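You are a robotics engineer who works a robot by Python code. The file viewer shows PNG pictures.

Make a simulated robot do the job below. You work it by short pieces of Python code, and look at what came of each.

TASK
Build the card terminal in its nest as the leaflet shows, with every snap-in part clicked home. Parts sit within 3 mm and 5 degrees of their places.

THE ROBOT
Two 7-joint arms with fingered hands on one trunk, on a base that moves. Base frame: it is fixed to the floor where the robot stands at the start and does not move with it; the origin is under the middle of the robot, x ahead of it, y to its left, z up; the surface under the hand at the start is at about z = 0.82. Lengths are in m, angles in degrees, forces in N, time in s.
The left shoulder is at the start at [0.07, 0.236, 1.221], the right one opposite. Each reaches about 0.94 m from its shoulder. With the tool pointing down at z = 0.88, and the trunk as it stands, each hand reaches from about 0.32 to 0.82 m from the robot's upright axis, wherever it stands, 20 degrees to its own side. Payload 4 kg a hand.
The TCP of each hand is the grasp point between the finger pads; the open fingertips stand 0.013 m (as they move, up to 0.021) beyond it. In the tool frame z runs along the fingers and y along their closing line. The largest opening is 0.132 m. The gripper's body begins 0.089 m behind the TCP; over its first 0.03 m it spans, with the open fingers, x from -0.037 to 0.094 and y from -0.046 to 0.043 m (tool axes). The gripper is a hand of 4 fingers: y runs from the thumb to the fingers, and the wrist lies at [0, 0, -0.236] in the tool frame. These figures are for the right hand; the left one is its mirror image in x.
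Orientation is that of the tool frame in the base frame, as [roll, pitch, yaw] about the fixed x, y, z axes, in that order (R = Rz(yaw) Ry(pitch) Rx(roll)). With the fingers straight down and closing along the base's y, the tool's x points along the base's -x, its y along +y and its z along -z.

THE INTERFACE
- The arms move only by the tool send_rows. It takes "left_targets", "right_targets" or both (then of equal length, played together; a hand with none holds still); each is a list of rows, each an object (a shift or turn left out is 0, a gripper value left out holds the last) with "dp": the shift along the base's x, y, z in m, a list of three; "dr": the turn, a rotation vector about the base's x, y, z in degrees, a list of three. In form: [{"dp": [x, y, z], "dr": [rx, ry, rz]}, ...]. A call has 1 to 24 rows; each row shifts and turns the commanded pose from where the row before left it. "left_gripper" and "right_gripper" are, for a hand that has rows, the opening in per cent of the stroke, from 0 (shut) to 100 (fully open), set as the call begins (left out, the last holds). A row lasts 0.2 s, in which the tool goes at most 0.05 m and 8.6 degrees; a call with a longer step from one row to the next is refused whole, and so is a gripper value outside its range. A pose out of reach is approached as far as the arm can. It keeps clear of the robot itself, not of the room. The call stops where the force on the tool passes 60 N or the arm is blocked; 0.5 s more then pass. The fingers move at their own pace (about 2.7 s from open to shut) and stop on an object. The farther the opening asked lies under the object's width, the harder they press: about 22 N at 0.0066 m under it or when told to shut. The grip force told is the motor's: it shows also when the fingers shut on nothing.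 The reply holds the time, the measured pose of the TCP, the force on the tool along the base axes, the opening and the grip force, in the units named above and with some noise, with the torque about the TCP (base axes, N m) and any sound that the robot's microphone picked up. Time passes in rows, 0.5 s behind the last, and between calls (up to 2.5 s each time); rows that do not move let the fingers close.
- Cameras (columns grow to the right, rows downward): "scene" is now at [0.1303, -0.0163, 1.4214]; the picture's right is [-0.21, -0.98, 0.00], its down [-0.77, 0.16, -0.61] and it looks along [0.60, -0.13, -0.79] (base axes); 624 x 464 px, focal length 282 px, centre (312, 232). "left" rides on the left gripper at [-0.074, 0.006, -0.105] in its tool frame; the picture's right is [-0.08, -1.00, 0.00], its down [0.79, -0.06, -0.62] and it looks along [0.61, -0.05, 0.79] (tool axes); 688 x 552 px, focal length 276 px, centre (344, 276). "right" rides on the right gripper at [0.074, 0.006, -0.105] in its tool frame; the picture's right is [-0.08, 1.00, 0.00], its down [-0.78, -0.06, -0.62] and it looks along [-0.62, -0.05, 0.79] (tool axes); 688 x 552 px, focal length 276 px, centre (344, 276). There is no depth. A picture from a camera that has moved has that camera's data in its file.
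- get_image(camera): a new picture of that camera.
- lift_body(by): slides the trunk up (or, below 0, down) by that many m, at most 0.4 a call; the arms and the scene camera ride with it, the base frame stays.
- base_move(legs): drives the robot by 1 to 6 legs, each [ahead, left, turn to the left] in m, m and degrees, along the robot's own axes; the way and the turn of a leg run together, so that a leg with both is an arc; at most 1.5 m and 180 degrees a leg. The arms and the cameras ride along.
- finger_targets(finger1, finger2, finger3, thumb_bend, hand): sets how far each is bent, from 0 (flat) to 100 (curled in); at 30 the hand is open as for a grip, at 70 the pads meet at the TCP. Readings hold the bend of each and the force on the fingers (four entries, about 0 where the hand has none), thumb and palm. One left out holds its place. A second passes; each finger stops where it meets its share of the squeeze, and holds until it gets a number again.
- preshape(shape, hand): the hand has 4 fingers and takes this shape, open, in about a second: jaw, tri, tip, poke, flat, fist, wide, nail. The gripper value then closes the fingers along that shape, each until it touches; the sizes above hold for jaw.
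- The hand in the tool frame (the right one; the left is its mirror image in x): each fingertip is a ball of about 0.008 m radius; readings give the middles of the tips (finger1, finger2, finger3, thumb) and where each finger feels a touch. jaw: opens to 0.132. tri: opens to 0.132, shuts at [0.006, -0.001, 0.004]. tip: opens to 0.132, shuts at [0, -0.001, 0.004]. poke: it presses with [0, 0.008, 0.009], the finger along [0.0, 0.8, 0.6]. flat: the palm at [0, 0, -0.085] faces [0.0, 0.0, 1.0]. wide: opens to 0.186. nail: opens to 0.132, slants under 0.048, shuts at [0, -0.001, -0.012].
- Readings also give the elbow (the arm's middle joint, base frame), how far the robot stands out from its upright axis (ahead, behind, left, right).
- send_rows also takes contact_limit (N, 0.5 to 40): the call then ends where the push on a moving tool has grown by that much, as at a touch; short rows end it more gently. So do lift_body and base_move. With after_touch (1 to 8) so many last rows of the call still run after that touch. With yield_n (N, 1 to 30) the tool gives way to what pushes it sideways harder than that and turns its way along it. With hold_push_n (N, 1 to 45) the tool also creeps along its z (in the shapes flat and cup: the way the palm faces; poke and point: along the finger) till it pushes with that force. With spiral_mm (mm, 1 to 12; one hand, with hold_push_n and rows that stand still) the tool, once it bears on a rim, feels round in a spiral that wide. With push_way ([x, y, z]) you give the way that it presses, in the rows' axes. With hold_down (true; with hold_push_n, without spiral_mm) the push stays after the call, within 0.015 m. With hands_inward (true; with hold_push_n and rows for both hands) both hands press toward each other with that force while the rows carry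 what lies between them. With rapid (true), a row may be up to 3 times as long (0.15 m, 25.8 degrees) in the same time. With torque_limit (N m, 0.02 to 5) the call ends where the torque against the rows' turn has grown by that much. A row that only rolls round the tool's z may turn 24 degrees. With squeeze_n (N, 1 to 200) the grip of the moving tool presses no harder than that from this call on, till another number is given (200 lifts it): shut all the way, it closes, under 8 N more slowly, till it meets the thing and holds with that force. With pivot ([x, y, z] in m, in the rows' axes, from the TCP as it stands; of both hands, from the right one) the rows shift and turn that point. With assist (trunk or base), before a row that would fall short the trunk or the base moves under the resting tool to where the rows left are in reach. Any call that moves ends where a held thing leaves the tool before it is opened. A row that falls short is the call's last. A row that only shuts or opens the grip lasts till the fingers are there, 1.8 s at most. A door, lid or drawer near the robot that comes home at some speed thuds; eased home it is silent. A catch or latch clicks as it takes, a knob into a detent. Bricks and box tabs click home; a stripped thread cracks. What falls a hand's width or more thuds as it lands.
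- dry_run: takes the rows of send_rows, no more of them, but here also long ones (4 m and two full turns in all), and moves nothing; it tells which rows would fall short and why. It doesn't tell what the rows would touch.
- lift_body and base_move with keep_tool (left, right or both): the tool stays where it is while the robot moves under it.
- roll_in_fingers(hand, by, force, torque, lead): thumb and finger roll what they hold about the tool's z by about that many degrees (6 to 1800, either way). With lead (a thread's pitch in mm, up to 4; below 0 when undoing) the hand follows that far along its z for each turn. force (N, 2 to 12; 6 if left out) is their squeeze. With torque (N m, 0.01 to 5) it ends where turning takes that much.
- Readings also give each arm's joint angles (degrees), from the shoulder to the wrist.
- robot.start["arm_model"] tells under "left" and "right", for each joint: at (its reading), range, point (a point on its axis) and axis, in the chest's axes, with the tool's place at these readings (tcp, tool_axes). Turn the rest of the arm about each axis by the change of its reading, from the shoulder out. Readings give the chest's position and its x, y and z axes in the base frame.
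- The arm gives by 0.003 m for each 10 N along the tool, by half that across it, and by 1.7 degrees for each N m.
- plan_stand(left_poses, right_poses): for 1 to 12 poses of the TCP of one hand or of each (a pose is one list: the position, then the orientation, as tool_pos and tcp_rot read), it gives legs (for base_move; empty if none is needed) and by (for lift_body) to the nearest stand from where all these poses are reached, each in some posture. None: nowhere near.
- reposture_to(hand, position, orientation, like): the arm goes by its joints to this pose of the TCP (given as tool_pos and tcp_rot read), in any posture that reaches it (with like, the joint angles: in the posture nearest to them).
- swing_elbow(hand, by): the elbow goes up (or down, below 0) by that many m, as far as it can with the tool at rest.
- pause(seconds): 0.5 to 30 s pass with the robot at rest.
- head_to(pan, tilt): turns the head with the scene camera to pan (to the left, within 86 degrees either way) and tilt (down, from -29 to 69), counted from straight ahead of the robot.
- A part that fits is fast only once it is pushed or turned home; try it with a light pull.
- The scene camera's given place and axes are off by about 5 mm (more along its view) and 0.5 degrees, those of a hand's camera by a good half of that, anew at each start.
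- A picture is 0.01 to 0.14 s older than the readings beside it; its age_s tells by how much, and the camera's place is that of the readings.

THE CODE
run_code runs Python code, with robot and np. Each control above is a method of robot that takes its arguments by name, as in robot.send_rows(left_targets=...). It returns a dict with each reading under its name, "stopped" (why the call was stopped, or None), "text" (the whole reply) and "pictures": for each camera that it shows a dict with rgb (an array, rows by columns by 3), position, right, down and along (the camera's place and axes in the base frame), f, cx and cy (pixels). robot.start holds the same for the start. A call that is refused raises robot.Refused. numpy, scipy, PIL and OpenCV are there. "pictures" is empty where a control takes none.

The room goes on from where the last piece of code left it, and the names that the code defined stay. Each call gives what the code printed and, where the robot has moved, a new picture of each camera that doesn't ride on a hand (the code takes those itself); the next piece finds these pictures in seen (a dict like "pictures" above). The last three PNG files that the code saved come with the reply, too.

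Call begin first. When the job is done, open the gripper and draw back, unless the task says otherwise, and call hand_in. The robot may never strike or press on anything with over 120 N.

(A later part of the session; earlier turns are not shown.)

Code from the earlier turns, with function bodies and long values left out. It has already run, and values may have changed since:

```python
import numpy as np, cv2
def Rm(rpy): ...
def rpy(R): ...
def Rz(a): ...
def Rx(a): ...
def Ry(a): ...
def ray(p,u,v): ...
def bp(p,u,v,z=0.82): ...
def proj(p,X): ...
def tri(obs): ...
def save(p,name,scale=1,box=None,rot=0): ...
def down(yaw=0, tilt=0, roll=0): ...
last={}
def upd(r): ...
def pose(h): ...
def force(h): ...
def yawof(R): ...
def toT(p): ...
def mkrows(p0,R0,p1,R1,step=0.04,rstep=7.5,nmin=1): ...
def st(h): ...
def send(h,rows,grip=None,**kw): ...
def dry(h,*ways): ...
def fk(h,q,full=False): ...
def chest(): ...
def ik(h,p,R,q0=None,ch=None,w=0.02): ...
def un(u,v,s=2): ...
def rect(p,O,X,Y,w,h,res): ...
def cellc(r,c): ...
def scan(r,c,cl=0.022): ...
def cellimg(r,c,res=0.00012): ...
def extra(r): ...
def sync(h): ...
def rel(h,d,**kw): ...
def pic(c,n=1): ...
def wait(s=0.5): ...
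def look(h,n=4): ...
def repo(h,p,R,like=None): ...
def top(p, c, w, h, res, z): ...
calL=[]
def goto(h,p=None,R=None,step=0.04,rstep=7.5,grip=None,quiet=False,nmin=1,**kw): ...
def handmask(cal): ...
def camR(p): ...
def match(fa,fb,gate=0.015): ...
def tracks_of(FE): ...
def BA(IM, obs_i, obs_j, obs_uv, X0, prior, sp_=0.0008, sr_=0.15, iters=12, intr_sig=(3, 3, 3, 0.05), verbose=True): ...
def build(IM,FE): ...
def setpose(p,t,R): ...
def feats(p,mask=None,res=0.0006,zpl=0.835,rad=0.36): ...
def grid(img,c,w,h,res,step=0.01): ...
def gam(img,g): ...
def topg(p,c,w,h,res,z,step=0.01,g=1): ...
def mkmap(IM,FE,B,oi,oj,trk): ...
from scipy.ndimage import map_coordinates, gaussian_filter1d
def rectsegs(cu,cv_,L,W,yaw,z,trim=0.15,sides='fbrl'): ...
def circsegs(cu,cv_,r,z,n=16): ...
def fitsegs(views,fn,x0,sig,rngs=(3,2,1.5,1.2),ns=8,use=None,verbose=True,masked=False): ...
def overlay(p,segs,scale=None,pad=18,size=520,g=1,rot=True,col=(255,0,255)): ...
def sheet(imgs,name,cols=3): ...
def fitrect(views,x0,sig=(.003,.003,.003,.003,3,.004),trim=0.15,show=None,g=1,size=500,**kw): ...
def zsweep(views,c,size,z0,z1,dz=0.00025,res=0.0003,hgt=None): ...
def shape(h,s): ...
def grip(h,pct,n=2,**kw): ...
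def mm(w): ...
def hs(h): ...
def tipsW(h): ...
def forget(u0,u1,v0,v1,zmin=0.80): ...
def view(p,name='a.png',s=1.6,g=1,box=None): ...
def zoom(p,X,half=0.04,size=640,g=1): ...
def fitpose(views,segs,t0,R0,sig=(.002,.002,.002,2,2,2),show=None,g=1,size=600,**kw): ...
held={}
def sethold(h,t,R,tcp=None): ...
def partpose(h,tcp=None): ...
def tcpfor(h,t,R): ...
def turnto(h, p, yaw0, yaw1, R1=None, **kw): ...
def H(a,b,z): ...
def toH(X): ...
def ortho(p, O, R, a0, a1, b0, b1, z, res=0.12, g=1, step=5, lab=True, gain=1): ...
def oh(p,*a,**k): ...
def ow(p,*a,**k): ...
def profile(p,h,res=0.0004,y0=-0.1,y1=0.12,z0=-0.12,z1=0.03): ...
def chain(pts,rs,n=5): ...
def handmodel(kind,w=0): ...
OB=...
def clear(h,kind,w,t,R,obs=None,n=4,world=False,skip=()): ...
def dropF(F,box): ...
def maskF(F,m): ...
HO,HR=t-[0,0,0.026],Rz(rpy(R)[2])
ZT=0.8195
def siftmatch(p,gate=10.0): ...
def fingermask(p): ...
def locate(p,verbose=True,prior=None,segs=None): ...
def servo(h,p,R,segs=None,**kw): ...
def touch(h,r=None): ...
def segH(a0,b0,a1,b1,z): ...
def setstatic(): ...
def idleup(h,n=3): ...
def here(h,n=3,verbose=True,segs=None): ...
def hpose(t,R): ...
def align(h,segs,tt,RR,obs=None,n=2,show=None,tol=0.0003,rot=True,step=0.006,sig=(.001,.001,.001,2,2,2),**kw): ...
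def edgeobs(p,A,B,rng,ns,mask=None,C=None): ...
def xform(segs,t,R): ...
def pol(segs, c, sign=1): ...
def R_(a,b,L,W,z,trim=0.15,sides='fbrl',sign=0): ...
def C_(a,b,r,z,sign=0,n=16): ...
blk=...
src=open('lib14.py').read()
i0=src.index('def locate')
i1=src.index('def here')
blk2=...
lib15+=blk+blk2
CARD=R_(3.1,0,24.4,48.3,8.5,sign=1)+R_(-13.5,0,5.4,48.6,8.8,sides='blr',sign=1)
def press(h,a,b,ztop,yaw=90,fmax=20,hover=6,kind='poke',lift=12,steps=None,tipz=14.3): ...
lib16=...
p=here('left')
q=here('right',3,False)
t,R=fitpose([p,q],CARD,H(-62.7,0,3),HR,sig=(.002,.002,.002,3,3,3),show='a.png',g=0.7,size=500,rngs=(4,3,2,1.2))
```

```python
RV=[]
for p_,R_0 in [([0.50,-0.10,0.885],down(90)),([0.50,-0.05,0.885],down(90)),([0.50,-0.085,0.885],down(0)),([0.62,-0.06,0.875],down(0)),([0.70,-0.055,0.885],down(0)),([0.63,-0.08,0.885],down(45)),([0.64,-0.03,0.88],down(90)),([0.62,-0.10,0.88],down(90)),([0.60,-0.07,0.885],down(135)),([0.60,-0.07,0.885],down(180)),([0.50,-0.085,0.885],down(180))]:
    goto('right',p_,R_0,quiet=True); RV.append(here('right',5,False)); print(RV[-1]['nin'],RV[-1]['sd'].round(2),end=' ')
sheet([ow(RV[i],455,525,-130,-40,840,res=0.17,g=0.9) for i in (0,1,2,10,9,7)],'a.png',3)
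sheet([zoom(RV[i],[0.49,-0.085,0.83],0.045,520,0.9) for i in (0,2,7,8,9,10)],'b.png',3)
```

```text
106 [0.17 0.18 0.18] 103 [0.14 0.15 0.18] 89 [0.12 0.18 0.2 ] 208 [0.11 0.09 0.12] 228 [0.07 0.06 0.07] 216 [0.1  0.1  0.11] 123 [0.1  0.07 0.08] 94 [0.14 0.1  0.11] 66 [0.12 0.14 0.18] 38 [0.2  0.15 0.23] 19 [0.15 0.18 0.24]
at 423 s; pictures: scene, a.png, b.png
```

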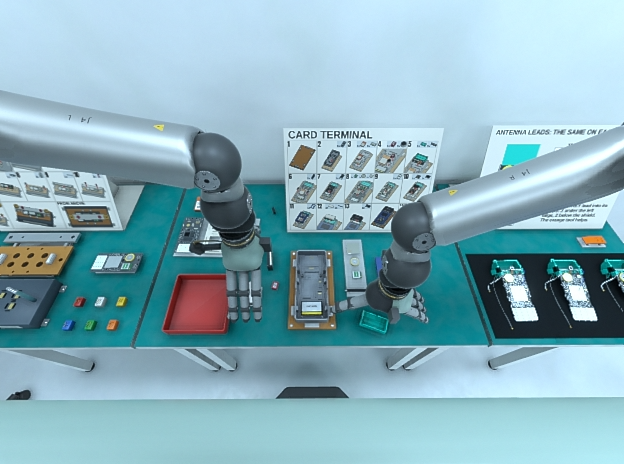

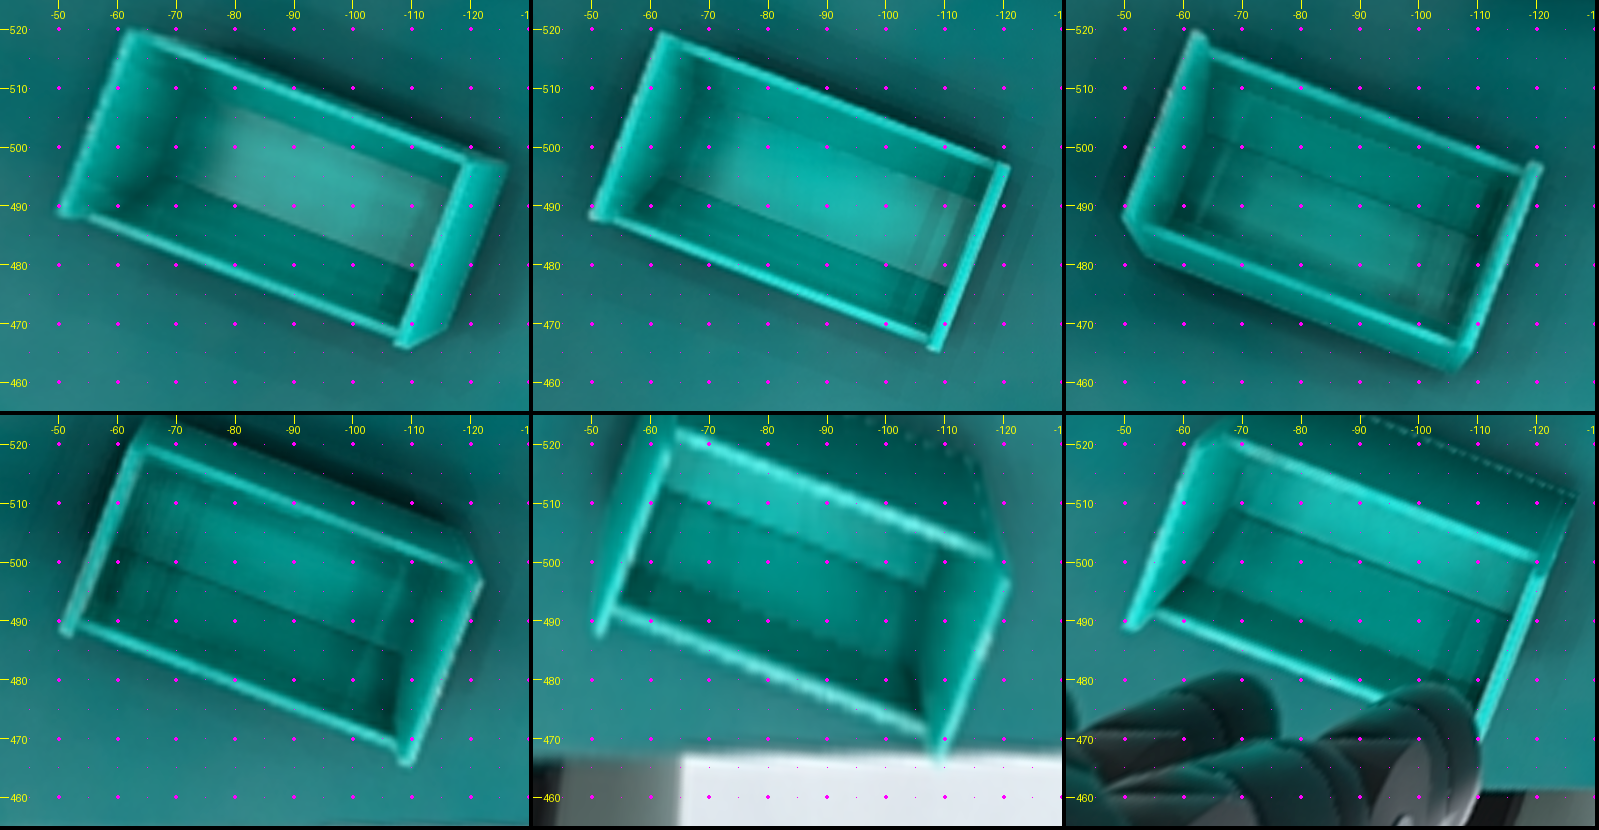

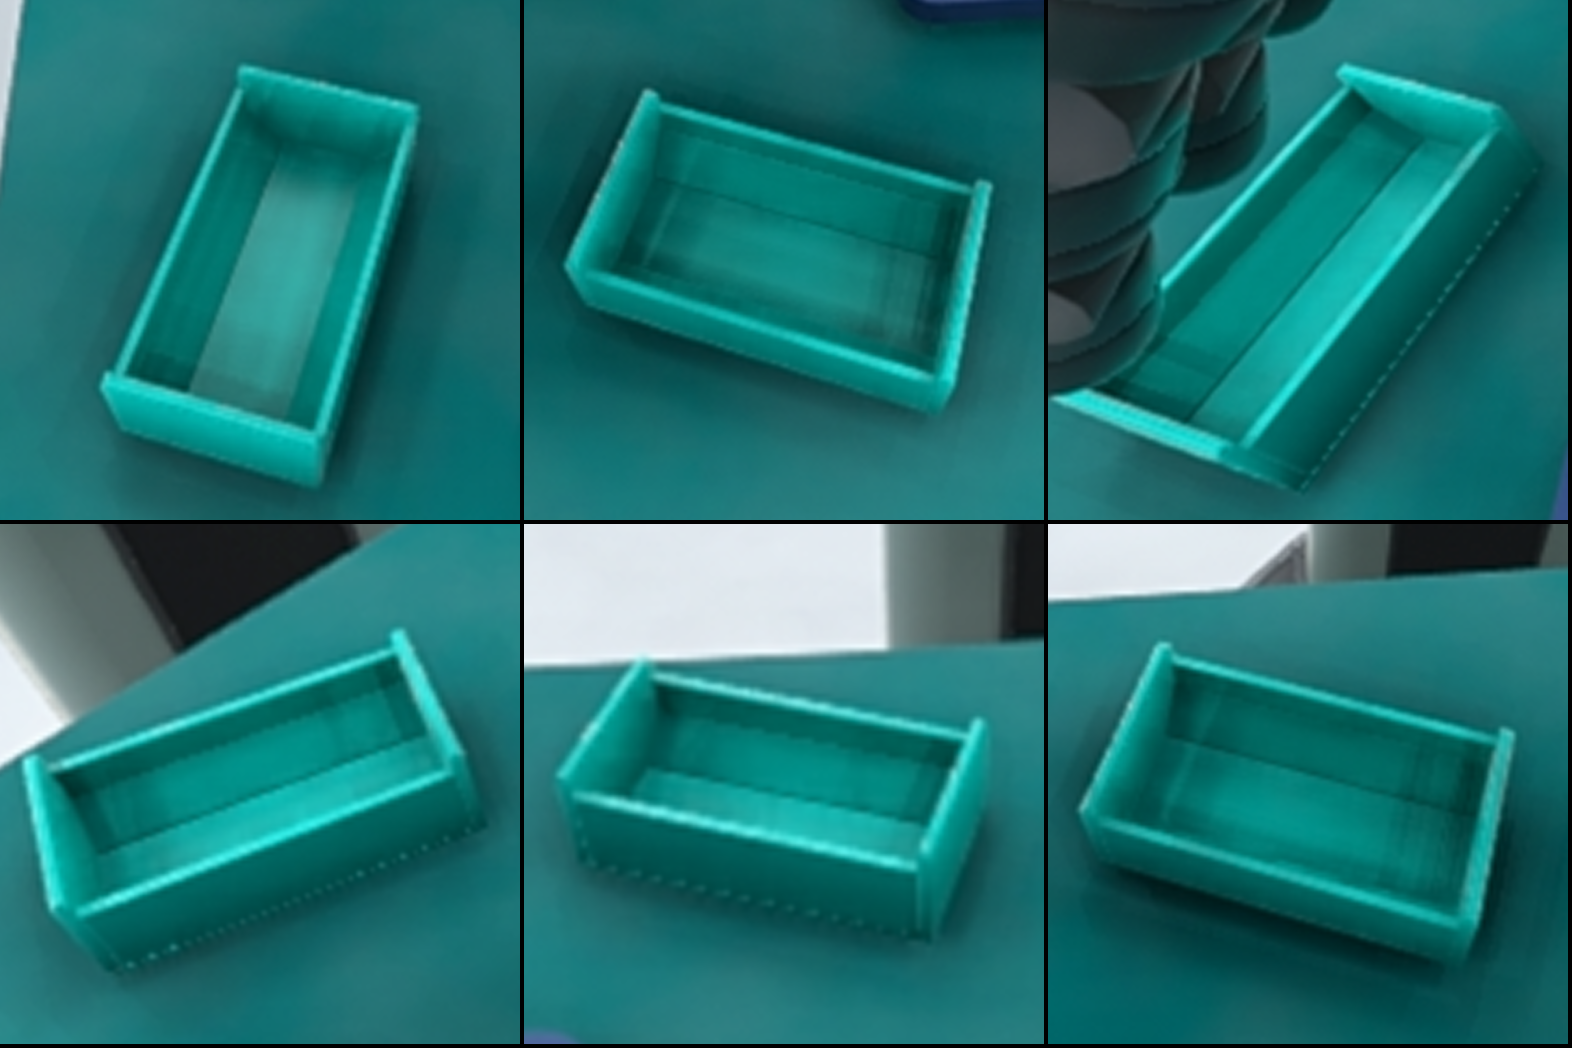

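```python
def traysegs(L,W,ze,zl,te,tl):
    return (R_(0,L/2-te/2,W,te,ze,sides='lr',sign=1,trim=0.1)+R_(0,-L/2+te/2,W,te,ze,sides='lr',sign=1,trim=0.1)
           +R_(W/2-tl/2,0,tl,L,zl,sides='fb',sign=1,trim=0.15)+R_(-W/2+tl/2,0,tl,L,zl,sides='fb',sign=1,trim=0.15))
V=[RV[i] for i in (0,1,2,10,9,8)]
fn=lambda x:xform(traysegs(*x[3:]),np.array([x[0],x[1],ZT]),Rz(x[2]))
x=fitsegs(V,fn,[0.4927,-0.0853,-21,64,33.5,20.5,17,2,2],[.002,.002,2,1,1,1,1,.3,.3],masked=True,rngs=(2,1.5,1.2,1))
sheet([overlay(p,fn(x),size=480) for p in V],'a.png')
trayP=np.array([x[0],x[1],ZT]); trayY=x[2]; TRAY=traysegs(*x[3:]); traydim=x[3:]
goto('right',[0.50,-0.085,0.90],down(120),quiet=True)
shape('right','jaw'); shape('right','tip'); grip('right',mm(42),8)
Rg=down(90+trayY)
p=servo('right',trayP+[0,0,0.045],Rg,segs=xform(TRAY,trayP,Rz(trayY)))
goto('right',trayP+[0,0,0.019],Rg,step=0.004,contact_limit=2.5); p=here('right',segs=xform(TRAY,trayP,Rz(trayY)))
for w in (36,31,28):
    grip('right',mm(w),5,squeeze_n=5); print(w,last['right_bend']); hs('right')
grip('right',mm(40),5); print(last['right_bend'])
for b in (60,62,64):
    r=upd(robot.finger_targets(finger1=0,finger3=0,finger2=b,thumb_bend=b,hand='right')); print(b,last['right_bend']); hs('right')
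grip('right',mm(42),5); hs('right')
```

```text
fit [  0.49251  -0.08551 -21.05321  63.63419  34.44943  21.59088  16.85124   2.22571   1.86641] sd [0.00002 0.00003 0.08535 0.0641  0.06662 0.08105 0.04457 0.04845 0.04468] med|r| 0.24 n=358
right loc: pts 78/102 edges 93 corr [ 0.   0.2 -0.5] sd [0.08 0.11 0.16] tcp [ 0.4925 -0.0848  0.864 ] [-0.02 -0.07 69.04]
right t=436.1 pos [ 0.4921 -0.0843  0.8382] rot [-0.1 -0.1 69.1] F [ 0.3 -0.8  0.2] w 0.0426 gf 0.0 stop None
right loc: pts 15/22 edges 64 corr [ 0.6 -0.6  0.6] sd [0.08 0.13 0.16] tcp [ 0.4925 -0.0853  0.8385] [-0.06 -0.08 69.09]
36 [1.0, 59.0, 2.0, 59.0]
    right tip w 0.0376 gf 0.1 ff [0.0, 0.0, 0.0, 0.0, 0.1, 0.0] tips [[22.3, 103.0, -11.8], [0.0, 25.7, 5.0], [-23.4, 100.9, -10.5], [-0.1, -27.5, 3.3]]
31 [11.0, 61.0, 14.0, 60.0]
    right tip w 0.0313 gf 1.8 ff [0.0, 2.1, 0.0, 0.0, 1.9, 0.0] tips [[23.1, 93.4, -5.1], [-1.0, 23.2, 5.5], [-22.2, 89.9, -2.7], [-0.2, -25.3, 2.8]]
28 [22.0, 61.0, 20.0, 61.0]
    right tip w 0.0295 gf 5.2 ff [0.1, 4.6, 0.1, 0.0, 4.7, 0.0] tips [[23.1, 82.6, 2.2], [-1.0, 23.2, 5.5], [-23.0, 83.8, 0.9], [0.3, -25.6, 4.4]]
[0.0, 58.0, 2.0, 58.0]
60 [0.0, 60.0, 1.0, 60.0]
    right fingers w 0.1173 gf 0.0 ff [0.1, 0.0, 0.0, 0.0, 0.1, 0.0] tips [[23.8, 102.9, -12.1], [0.1, 25.3, 6.5], [-22.7, 102.6, -13.1], [0.4, -26.5, 4.5]]
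62 [0.0, 59.0, 1.0, 62.0]
    right fingers w 0.1131 gf 3.4 ff [0.1, 3.1, 0.1, 0.0, 3.5, 0.0] tips [[23.8, 102.9, -12.1], [0.4, 26.0, 6.1], [-22.7, 102.6, -13.1], [-0.3, -22.5, 3.3]]
64 [0.0, 58.0, 1.0, 64.0]
    right fingers w 0.1124 gf 3.0 ff [0.2, 2.8, 0.1, 0.1, 4.0, 0.0] tips [[23.8, 102.9, -12.1], [0.5, 26.1, 6.6], [-22.7, 102.6, -13.1], [-0.1, -20.4, 3.7]]
    right tip w 0.0432 gf 0.0 ff [0.0, 0.1, 0.0, 0.1, 0.1, 0.0] tips [[23.8, 102.9, -12.1], [0.4, 30.5, 6.2], [-22.7, 102.6, -13.1], [0.1, -30.8, 3.7]]
at 449 s; pictures: scene, a.png
```

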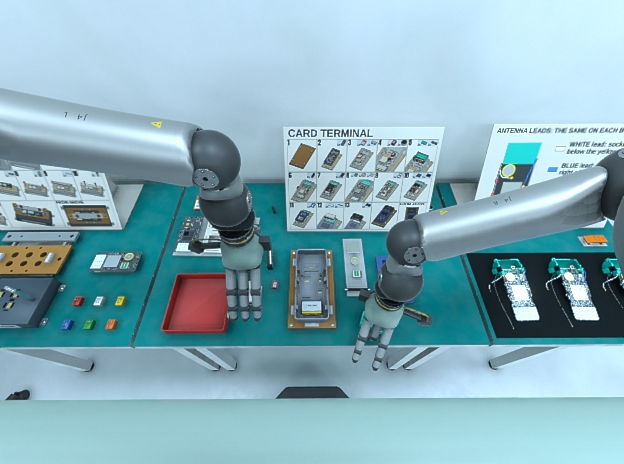

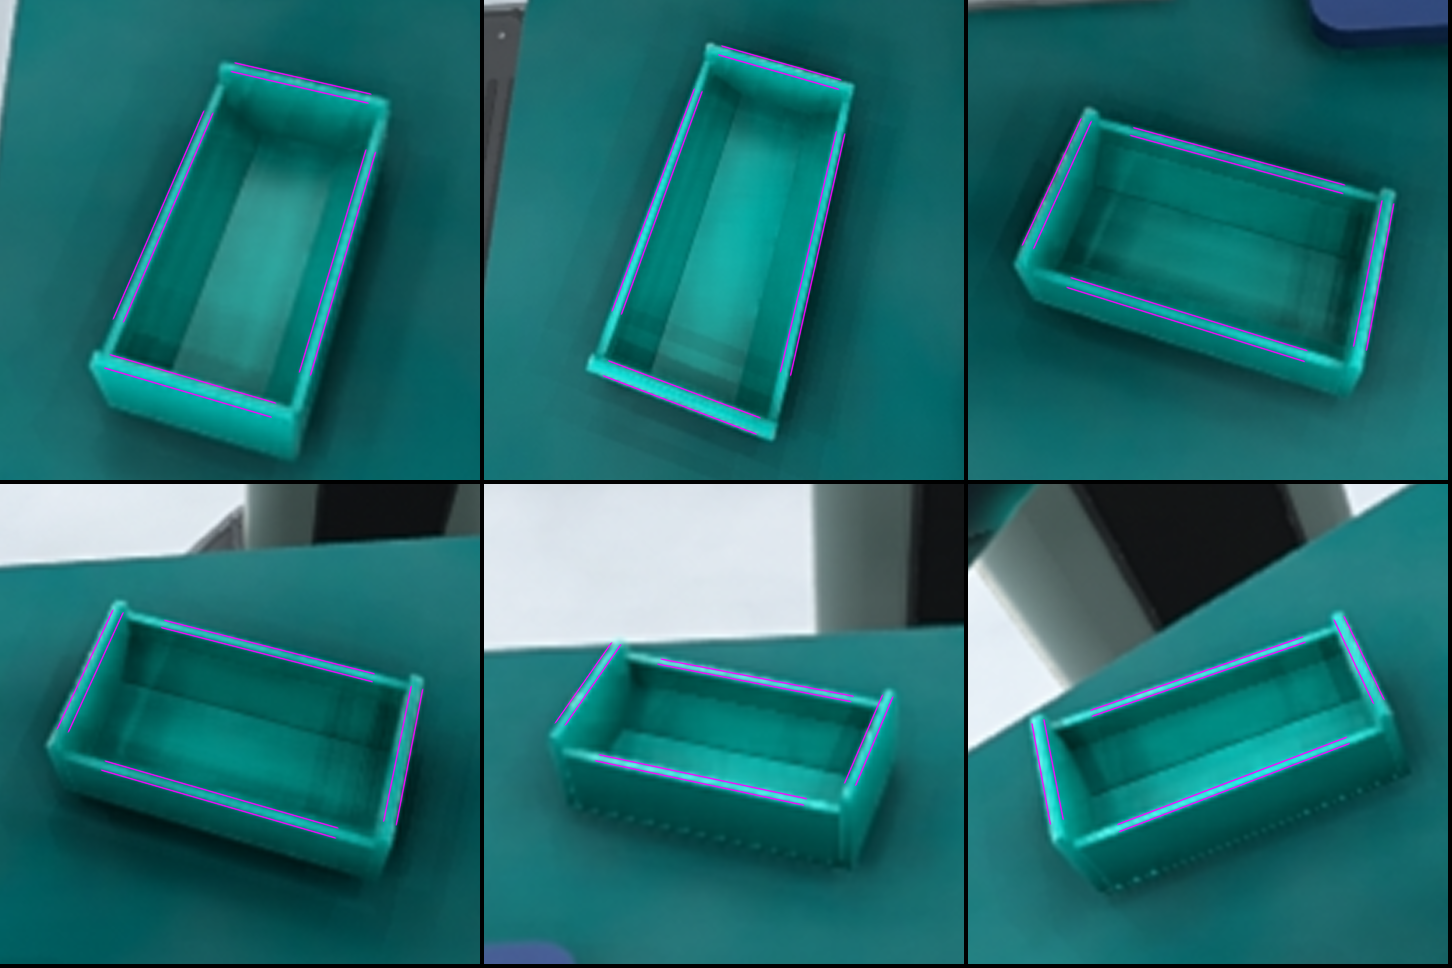

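```python
rel('right',[0,0,0.03],step=0.008,quiet=True); forget(0.455,0.53,-0.13,-0.04)
goto('right',[0.52,-0.2,0.98],down(90),quiet=True); shape('right','jaw'); shape('right','wide')
def drive(ahead,left=0):
    r=upd(robot.base_move(legs=[[ahead,left,0]])); extra(r); sync('left'); sync('right'); print('chest',chest()[0],last['robot x, y, heading'],r['stopped'])
drive(0.10)
here('left')
BV=[]
for p_,R_0 in [([0.78,0.40,0.90],down(180)),([0.86,0.42,0.89],down(180)),([0.86,0.32,0.89],down(180)),([0.84,0.33,0.89],down(135)),([0.83,0.40,0.89],down(90)),([0.83,0.29,0.89],down(90)),([0.74,0.29,0.89],down(90)),([0.74,0.40,0.89],down(90))]:
    goto('left',p_,R_0,quiet=True); BV.append(here('left',5,False)); print(BV[-1]['nin'],BV[-1]['sd'].round(2),end=' ')
sheet([ow(BV[i],845,925,400,460,829,res=0.15,g=0.9) for i in (0,1,4)],'a.png',3)
view(BV[2],'b.png',g=0.8)
```

```text
chest [0.2537 0.0666 1.3361] [0.2575, 0.0114, -12.0] None
left loc: pts 217/264 edges 60 corr [-0.1  0.   0.1] sd [0.1  0.11 0.12] tcp [0.6595 0.199  0.9712] [ 0.25  0.02 90.02]
174 [0.06 0.08 0.08] 24 [0.1  0.12 0.27] 32 [0.12 0.16 0.22] 46 [0.1  0.11 0.12] 72 [0.11 0.09 0.19] 32 [0.35 0.3  0.48] 47 [0.09 0.21 0.33] 92 [0.08 0.07 0.17]
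at 471 s; pictures: scene, a.png, b.png
```

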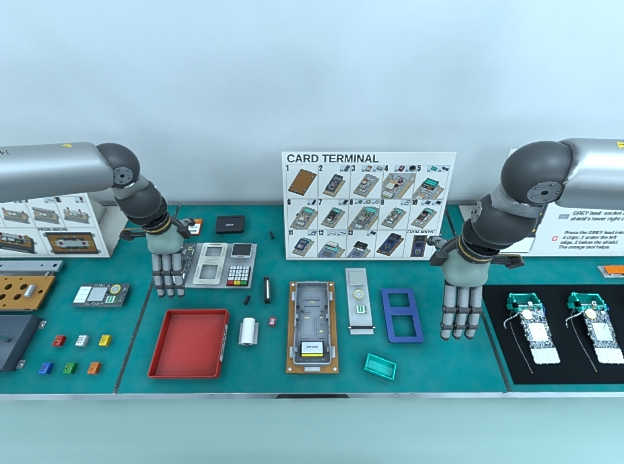

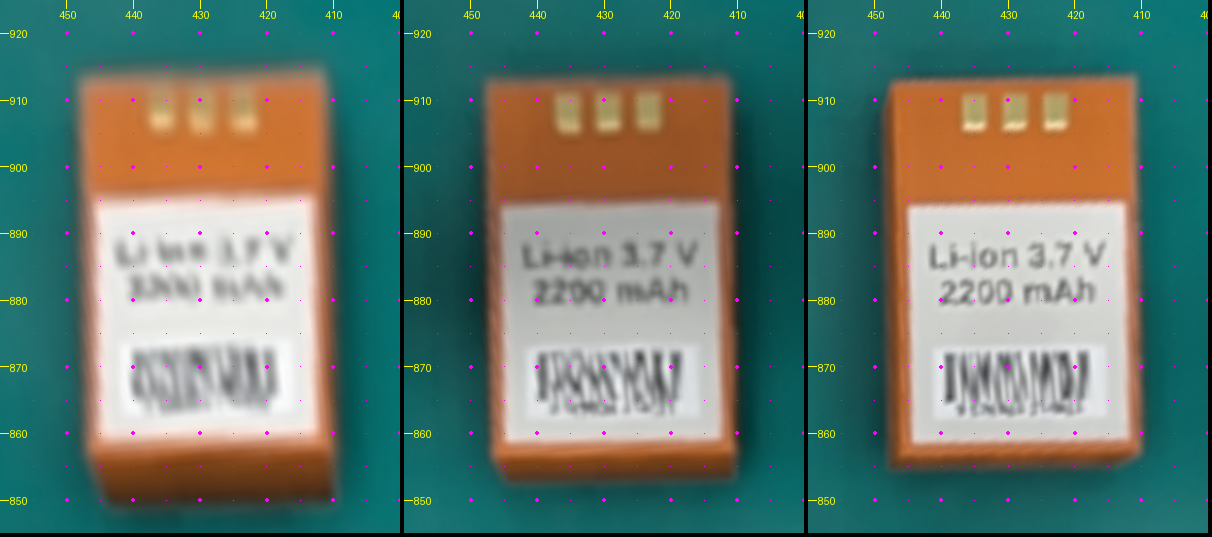

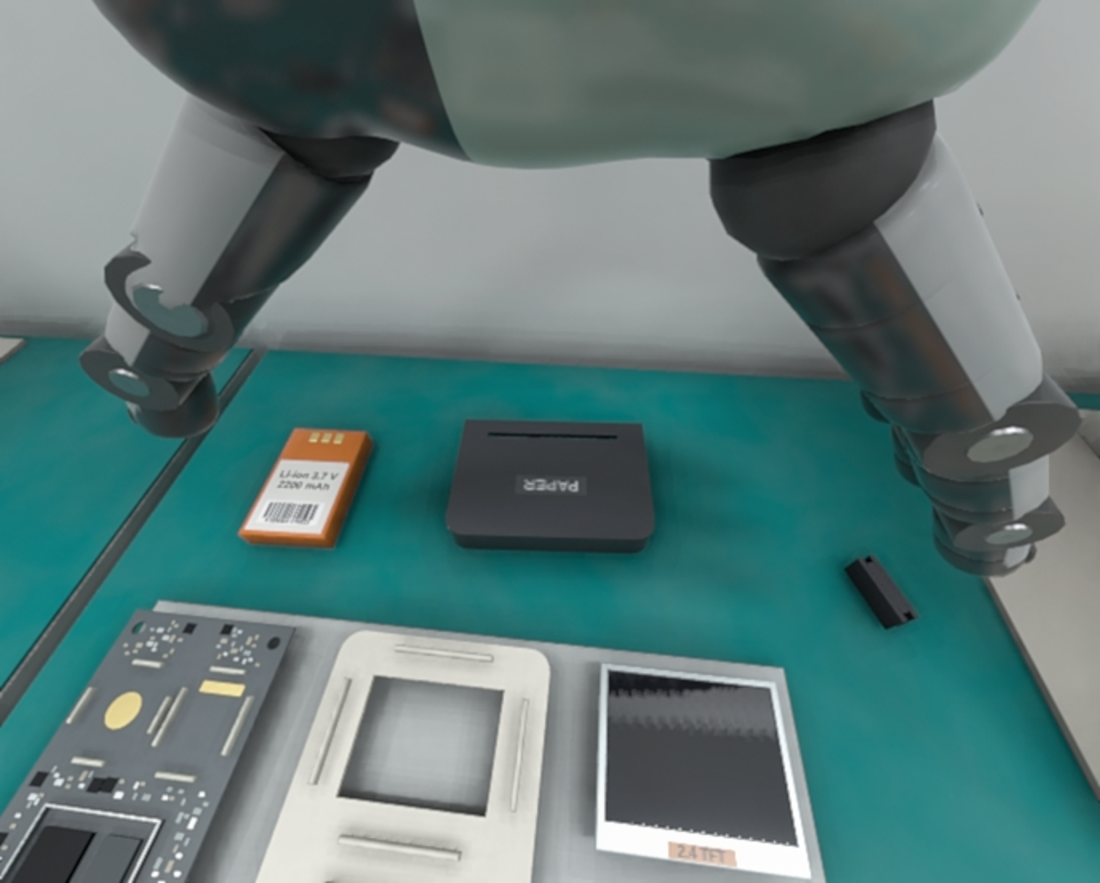

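```python
V=[BV[i] for i in (0,1,2,3,4)]
xb=fitrect(V,(0.8848,0.4286,0.056,0.036,1,0.8295),masked=True,show='a.png',size=400)
xl=fitrect(V,(0.8765,0.4284,0.036,0.033,1,0.8295),masked=True)
print('board',zsweep([BV[i] for i in (0,4,7)]+[calL[10]],(0.80,0.42),0.03,0.822,0.84),zsweep([BV[i] for i in (0,7)]+[calL[10],calL[9]],(0.70,0.42),0.03,0.822,0.84))
sheet([ow(p,675,825,230,460,830,res=0.28,g=0.8) for p in (calL[10],BV[7])],'b.png',2)
```

```text
fit [0.88439 0.42889 0.05597 0.03597 1.10169 0.83028] sd [0.00006 0.00003 0.00008 0.00007 0.12617 0.00009] med|r| 0.17 n=134
fit [0.876   0.42877 0.0355  0.0324  0.96166 0.83033] sd [0.00005 0.00003 0.00006 0.00005 0.14975 0.00007] med|r| 0.12 n=160
board (np.float64(0.834), np.float64(0.771)) (np.float64(0.83275), np.float64(0.911))
at 471 s; pictures: a.png, b.png
```

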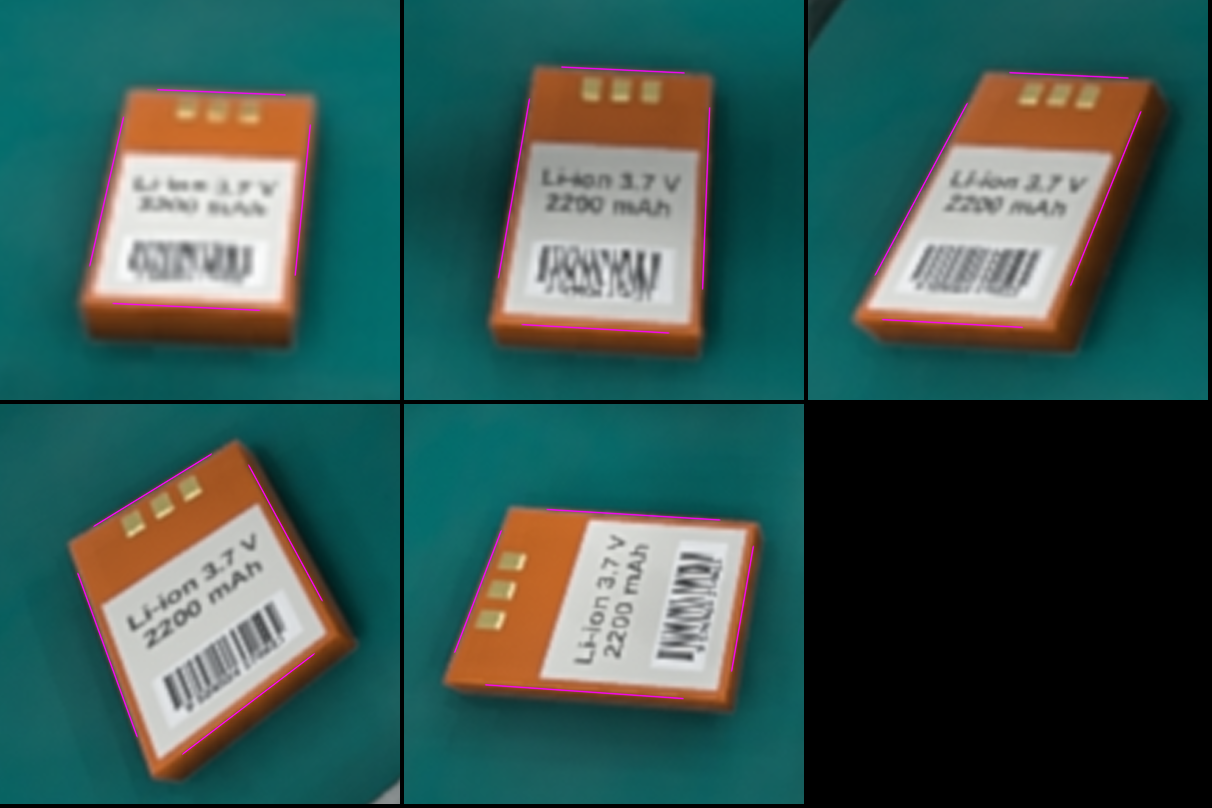

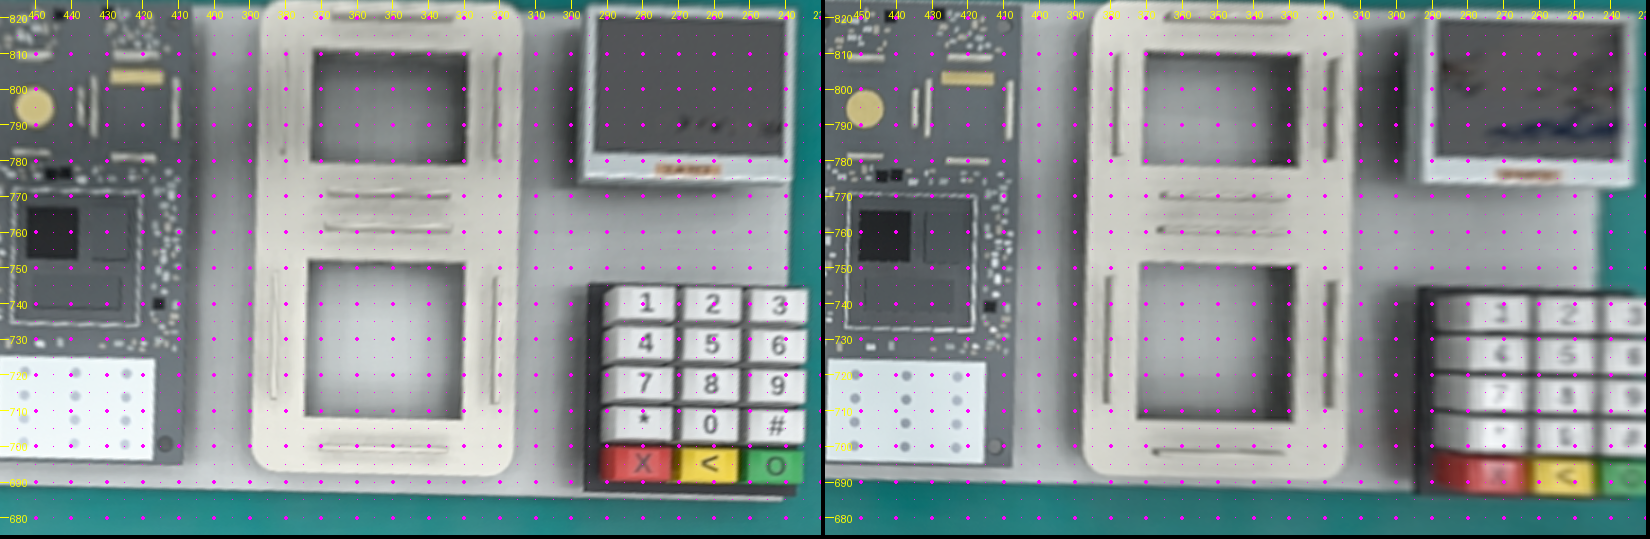

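```python
lib17 = r'''
def bendfor(w): return float(np.interp(w,[0,10,20.1,34.2,43,58.5,82.8,132],[70,67,64,59.5,57,52,44.5,30]))
def ft(h,n=1,**k):
    for i in range(n):
        r=upd(robot.finger_targets(hand=h,**k)); extra(r)
    print('   bend',last[h+'_bend']); hs(h); return r
def tipopen(h,w):
    if last[h+'_shape'] not in('tip','fingers'):
        shape(h,'jaw'); shape(h,'tip')
    grip(h,mm(w),1)
    for i in range(4):
        grip(h,mm(w),3)
        if abs(last[h+'_grip_width']*1e3-w)<2.5: break
def approach(h,P,R,hover=0.025,segs=None,lim=2.5):
    p=servo(h,np.array(P)+[0,0,hover],R,segs=segs,step=0.03)
    r=goto(h,np.array(P)+[0,0,0.004],R,step=0.004,contact_limit=lim,quiet=True); p=here(h,2,False,segs)
    if r['ok']:
        r=goto(h,P,R,step=0.002,contact_limit=lim,quiet=True); p=here(h,3,False,segs)
    print('approach ok',r['ok'],'err',((p['true'][0]-P)*1e3).round(2),'sd',p['sd'].round(2)); hs(h); return p,r['ok']
'''
open('lib17.py','w').write(lib17); exec(lib17)
batP=np.array([0.88439,0.42889,ZT]); batY=1.05
BAT=R_(-8.39,0.03,35.5,32.4,10.8,sign=1)+R_(0,0,56,36,10.8,sides='b')
goto('left',[0.80,0.42,0.90],down(90),quiet=True)
tipopen('left',64); grip('left',mm(64),1,squeeze_n=10)
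ft('left',finger1=0,finger3=0)
sg=xform(BAT,batP,Rz(batY))
p,ok=approach('left',batP+[0,-0.001,0.0175],down(90+batY),segs=sg)
view(p,'a.png',g=0.8)
```

```text
bend [0.0, 51.0, 1.0, 50.0]
    left fingers w 0.1339 gf 0.0 ff [0.1, 0.0, 0.0, 0.1, 0.0, 0.0] tips [[-22.6, 104.0, -14.0], [-0.3, 39.7, 5.3], [22.9, 100.4, -10.7], [-0.1, -41.6, 3.5]]
left loc: pts 24/44 edges 18 corr [-0.5  0.6 -0.1] sd [0.1  0.11 0.15] tcp [0.8841 0.4289 0.8626] [-0.21 -0.2  91.08]
approach ok True err [-0.33  0.05  0.72] sd [0.09 0.13 0.18]
    left fingers w 0.1339 gf 0.1 ff [0.0, 0.0, 0.0, 0.1, 0.0, 0.0] tips [[-22.6, 104.0, -14.0], [-0.3, 39.7, 5.3], [22.9, 100.4, -10.7], [-0.1, -41.6, 3.5]]
at 486 s; pictures: scene, a.png
```

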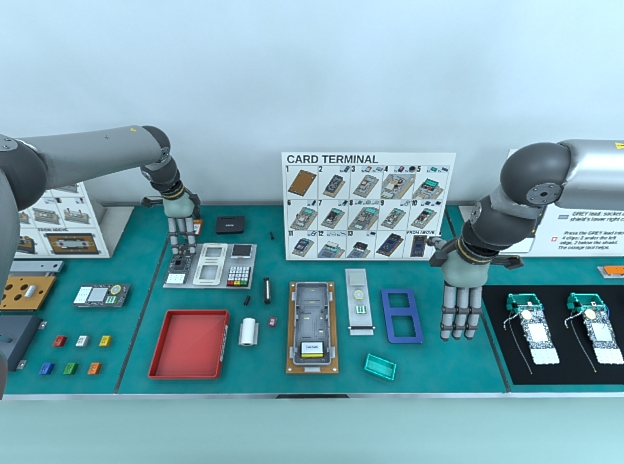

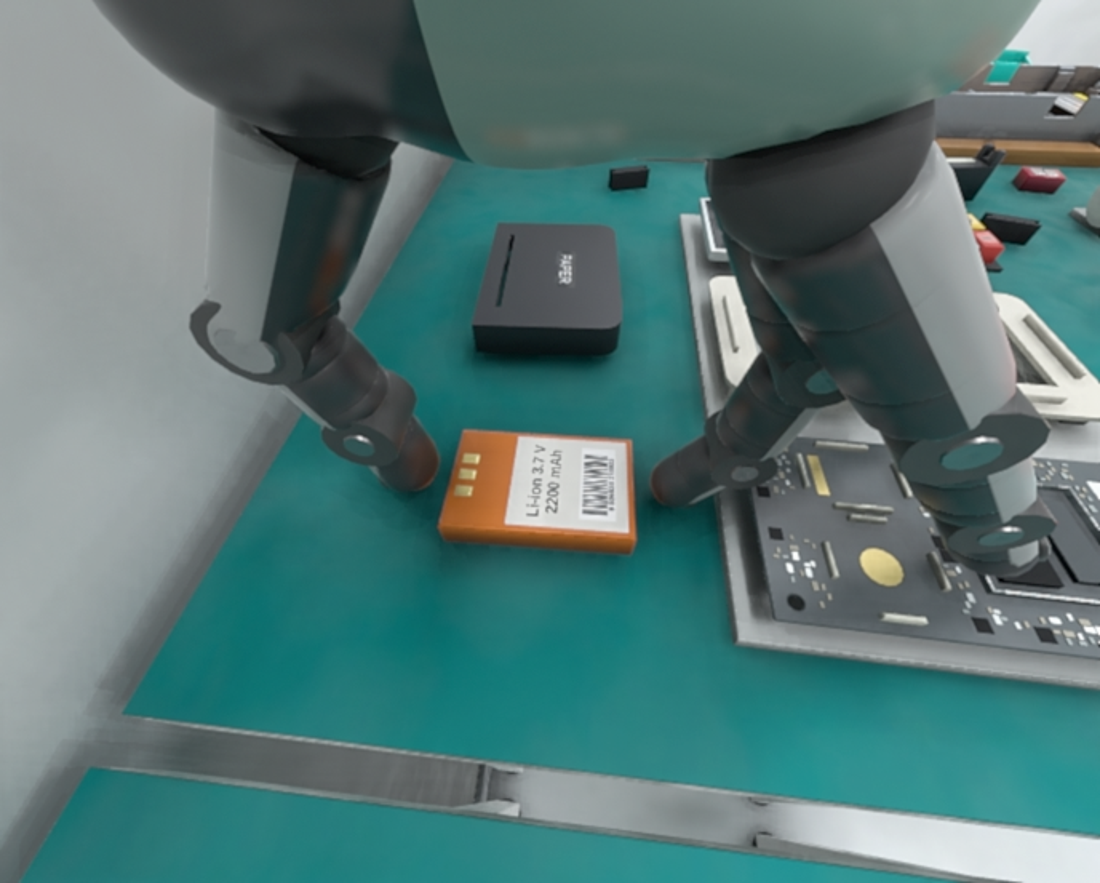

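```python
rel('left',[0,0,-0.001],quiet=True)
ft('left',finger2=53,thumb_bend=52.5)
ft('left',finger2=57,thumb_bend=54.5); touch('left')
rel('left',[0,0,0.008],step=0.002); hs('left'); touch('left')
p=here('left')
t,R=fitpose([p],BAT,batP+[0,0,0.008],Rz(batY),sig=(.002,.002,.002,3,3,3),show='a.png',g=0.8,rngs=(5,3,2,1.2)); sethold('left',t,R); print(held['left'][0])
```

```text
bend [0.0, 53.0, 1.0, 52.0]
    left fingers w 0.1318 gf 0.0 ff [0.0, 0.0, 0.1, 0.0, 0.0, 0.0] tips [[-22.6, 104.0, -14.0], [-0.2, 36.2, 5.3], [22.9, 100.4, -10.7], [0.0, -39.7, 4.6]]
   bend [0.0, 55.0, 1.0, 54.0]
    left fingers w 0.1283 gf 4.4 ff [0.0, 3.8, 0.0, 0.0, 4.0, 0.0] tips [[-22.6, 104.0, -14.0], [0.3, 32.9, 5.2], [22.9, 100.4, -10.7], [0.1, -35.7, 3.8]]
    ['left_mean force: [0.03, 0.29, 0.25]', 'left_touch: [-, [-0.0002, 0.0269, 0.0061], -, [0.001, -0.0295, 0.0064]]']
left t=489.8 pos [0.8832 0.4265 0.8438] rot [-0.2  0.3 91.1] F [-0.5  0.1  0.3] w 0.1275 gf 3.7 stop None
    left fingers w 0.1275 gf 3.7 ff [0.1, 4.2, 0.0, 0.1, 3.8, 0.0] tips [[-22.6, 104.0, -14.0], [0.2, 33.0, 6.1], [22.9, 100.4, -10.7], [0.1, -35.7, 3.8]]
    ['left_touch: [-, [0.0, 0.0272, 0.0064], -, [-0.0007, -0.0297, 0.0064]]']
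left loc: pts 7/17 edges 0 corr [ 0.4  1.1 -0.6] sd [0.31 0.2  0.33] tcp [0.8837 0.4277 0.8432] [-0.2   0.3  91.19]
pose [0.8841 0.4281 0.8257] [-0.6  -0.58  1.28] moved [-0.32 -0.74 -1.77] [-0.59 -0.6   0.23]
[-0.0006 -0.0003  0.0175]
at 490 s; pictures: scene, a.png
```

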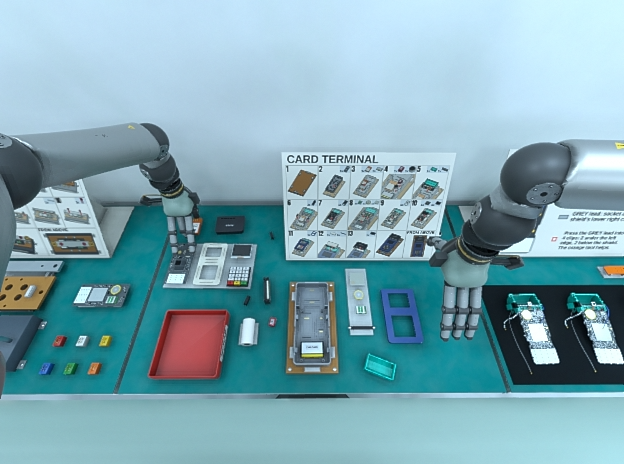

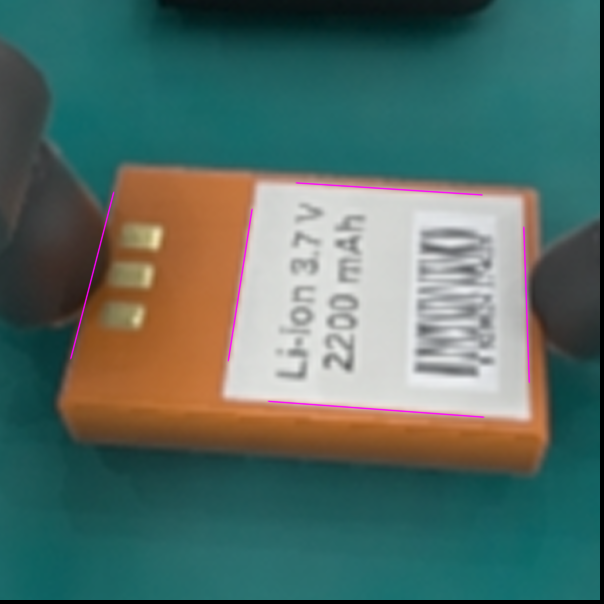

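```python
rel('left',[0,0,0.015],step=0.005,quiet=True); rel('left',[0,0,0.05],step=0.012,quiet=True); hs('left')
forget(0.85,0.92,0.405,0.455)
goto('right',[0.585,-0.06,0.94],down(90),quiet=True)
goto('left',*tcpfor('left',H(-4.6,13.1,55),HR),step=0.018); hs('left')
V=align('left',BAT,H(-4.6,13.1,28),HR,'right',show='a.png',g=0.8,size=600,n=2)
for z in (3,5,7): print(z,clear('left','tip',54,*tcpfor('left',H(-4.6,13.1,z),HR)))
```

```text
left fingers w 0.1275 gf 4.1 ff [0.1, 4.1, 0.1, 0.0, 3.8, 0.0] tips [[-22.6, 104.0, -14.0], [0.2, 33.0, 6.1], [22.9, 100.4, -10.7], [0.1, -35.7, 3.8]]
   >> stopped in row 15 (left hand): the held thing left the tool; the commanded pose is now the measured one
left t=498.4 pos [0.7291 0.2476 0.9072] rot [ 0.2  0.1 90.3] F [ 0.4 -0.   0.9] w 0.1274 gf 0.0 stop stopped in row 15 (left hand): the held thing left the tool; the commanded pose is now the measured one
    left fingers w 0.1274 gf 0.0 ff [0.1, 0.0, 0.0, 0.0, 0.0, 0.1] tips [[-22.6, 104.0, -14.0], [0.2, 30.7, 6.3], [22.9, 100.4, -10.7], [0.2, -35.6, 3.1]]
pose [0.5851 0.0821 0.8555] [-1.4   2.68  2.03] moved [ 0.07 -0.36 -0.13] [-1.43  2.75  1.96]
  err mm [ 0.92 -0.84 -1.86] nin [136, 252] sd [0.1  0.06 0.1 ]
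   in housing: a,b,z [-3.68 12.26 26.14] rpy [-1.4  2.7  2.2]
pose [0.584  0.0816 0.8559] [-1.55  2.41  2.62] moved [-0.09 -1.18 -0.93] [-1.72  2.32  2.59]
  err mm [-0.19 -1.32 -1.44] nin [139, 264] sd [0.1  0.06 0.1 ]
   in housing: a,b,z [-4.79 11.78 26.56] rpy [-1.5  2.4  2.8]
3 [(-1.9, 'f3', 'wallL1'), (-1.9, 'f3', 'wallN'), (-1.8, 'f2', 'card'), (-0.7, 'f1', 'wallN')]
5 [(-0.6, 'f2', 'card'), (-0.6, 'f3', 'wallL1'), (-0.6, 'f3', 'wallN'), (0.6, 'f1', 'wallN')]
7 [(0.7, 'f3', 'wallL1'), (0.7, 'f3', 'wallN'), (0.8, 'f2', 'card'), (1.7, 'f1', 'wallN')]
at 510 s; pictures: scene, a.png
```

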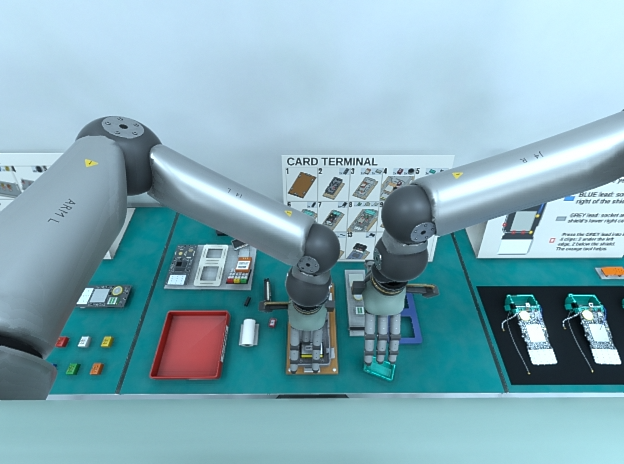

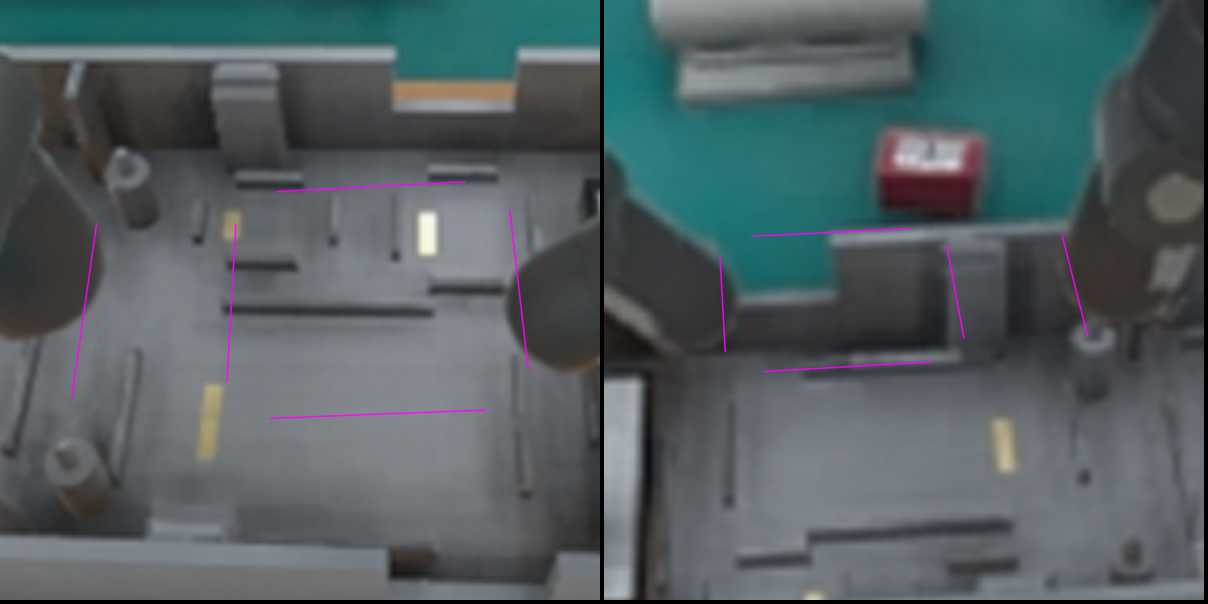

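```python
class Lost(Exception): pass
def send(h,rows,grip=None,**kw):
    a={h+'_targets':rows}
    if grip is not None: a[h+'_gripper']=float(grip)
    r=robot.send_rows(**a,**kw); upd(r); extra(r)
    if r['stopped'] and 'left the tool' in r['stopped']: sync(h); raise Lost(r['stopped'])
    return r
rel('left',[0,0,0.05],step=0.015,quiet=True)
goto('right',[0.6,-0.2,0.98],down(90),quiet=True)
shape('left','jaw'); shape('left','wide')
DV=[]
for p_,R_0 in [([0.66,0.22,0.92],down(90)),([0.71,0.27,0.90],down(90)),([0.72,0.27,0.905],down(135)),([0.73,0.28,0.905],down(180))]:
    goto('left',p_,R_0,quiet=True); DV.append(here('left',5))
sheet([zoom(p,[0.73,0.26,0.84],0.075,750,0.8) for p in DV],'a.png',2)
```

```text
left loc: pts 82/113 edges 74 corr [0.3 1.  0.5] sd [0.18 0.2  0.22] tcp [0.6607 0.2207 0.9205] [-0.36  0.18 89.94]
left loc: pts 38/58 edges 34 corr [1.1 0.8 1. ] sd [0.2  0.33 0.26] tcp [0.7111 0.2679 0.8998] [ 0.22  0.01 89.73]
left loc: pts 119/144 edges 10 corr [ 0.5  0.6 -0.4] sd [0.08 0.13 0.08] tcp [0.7198 0.2712 0.9042] [ -0.13  -0.08 135.25]
left loc: pts 172/203 edges 5 corr [-0.2  0.5  0.4] sd [0.05 0.11 0.06] tcp [0.7291 0.28   0.9049] [ -0.13  -0.18 179.85]
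at 523 s; pictures: scene, a.png
```

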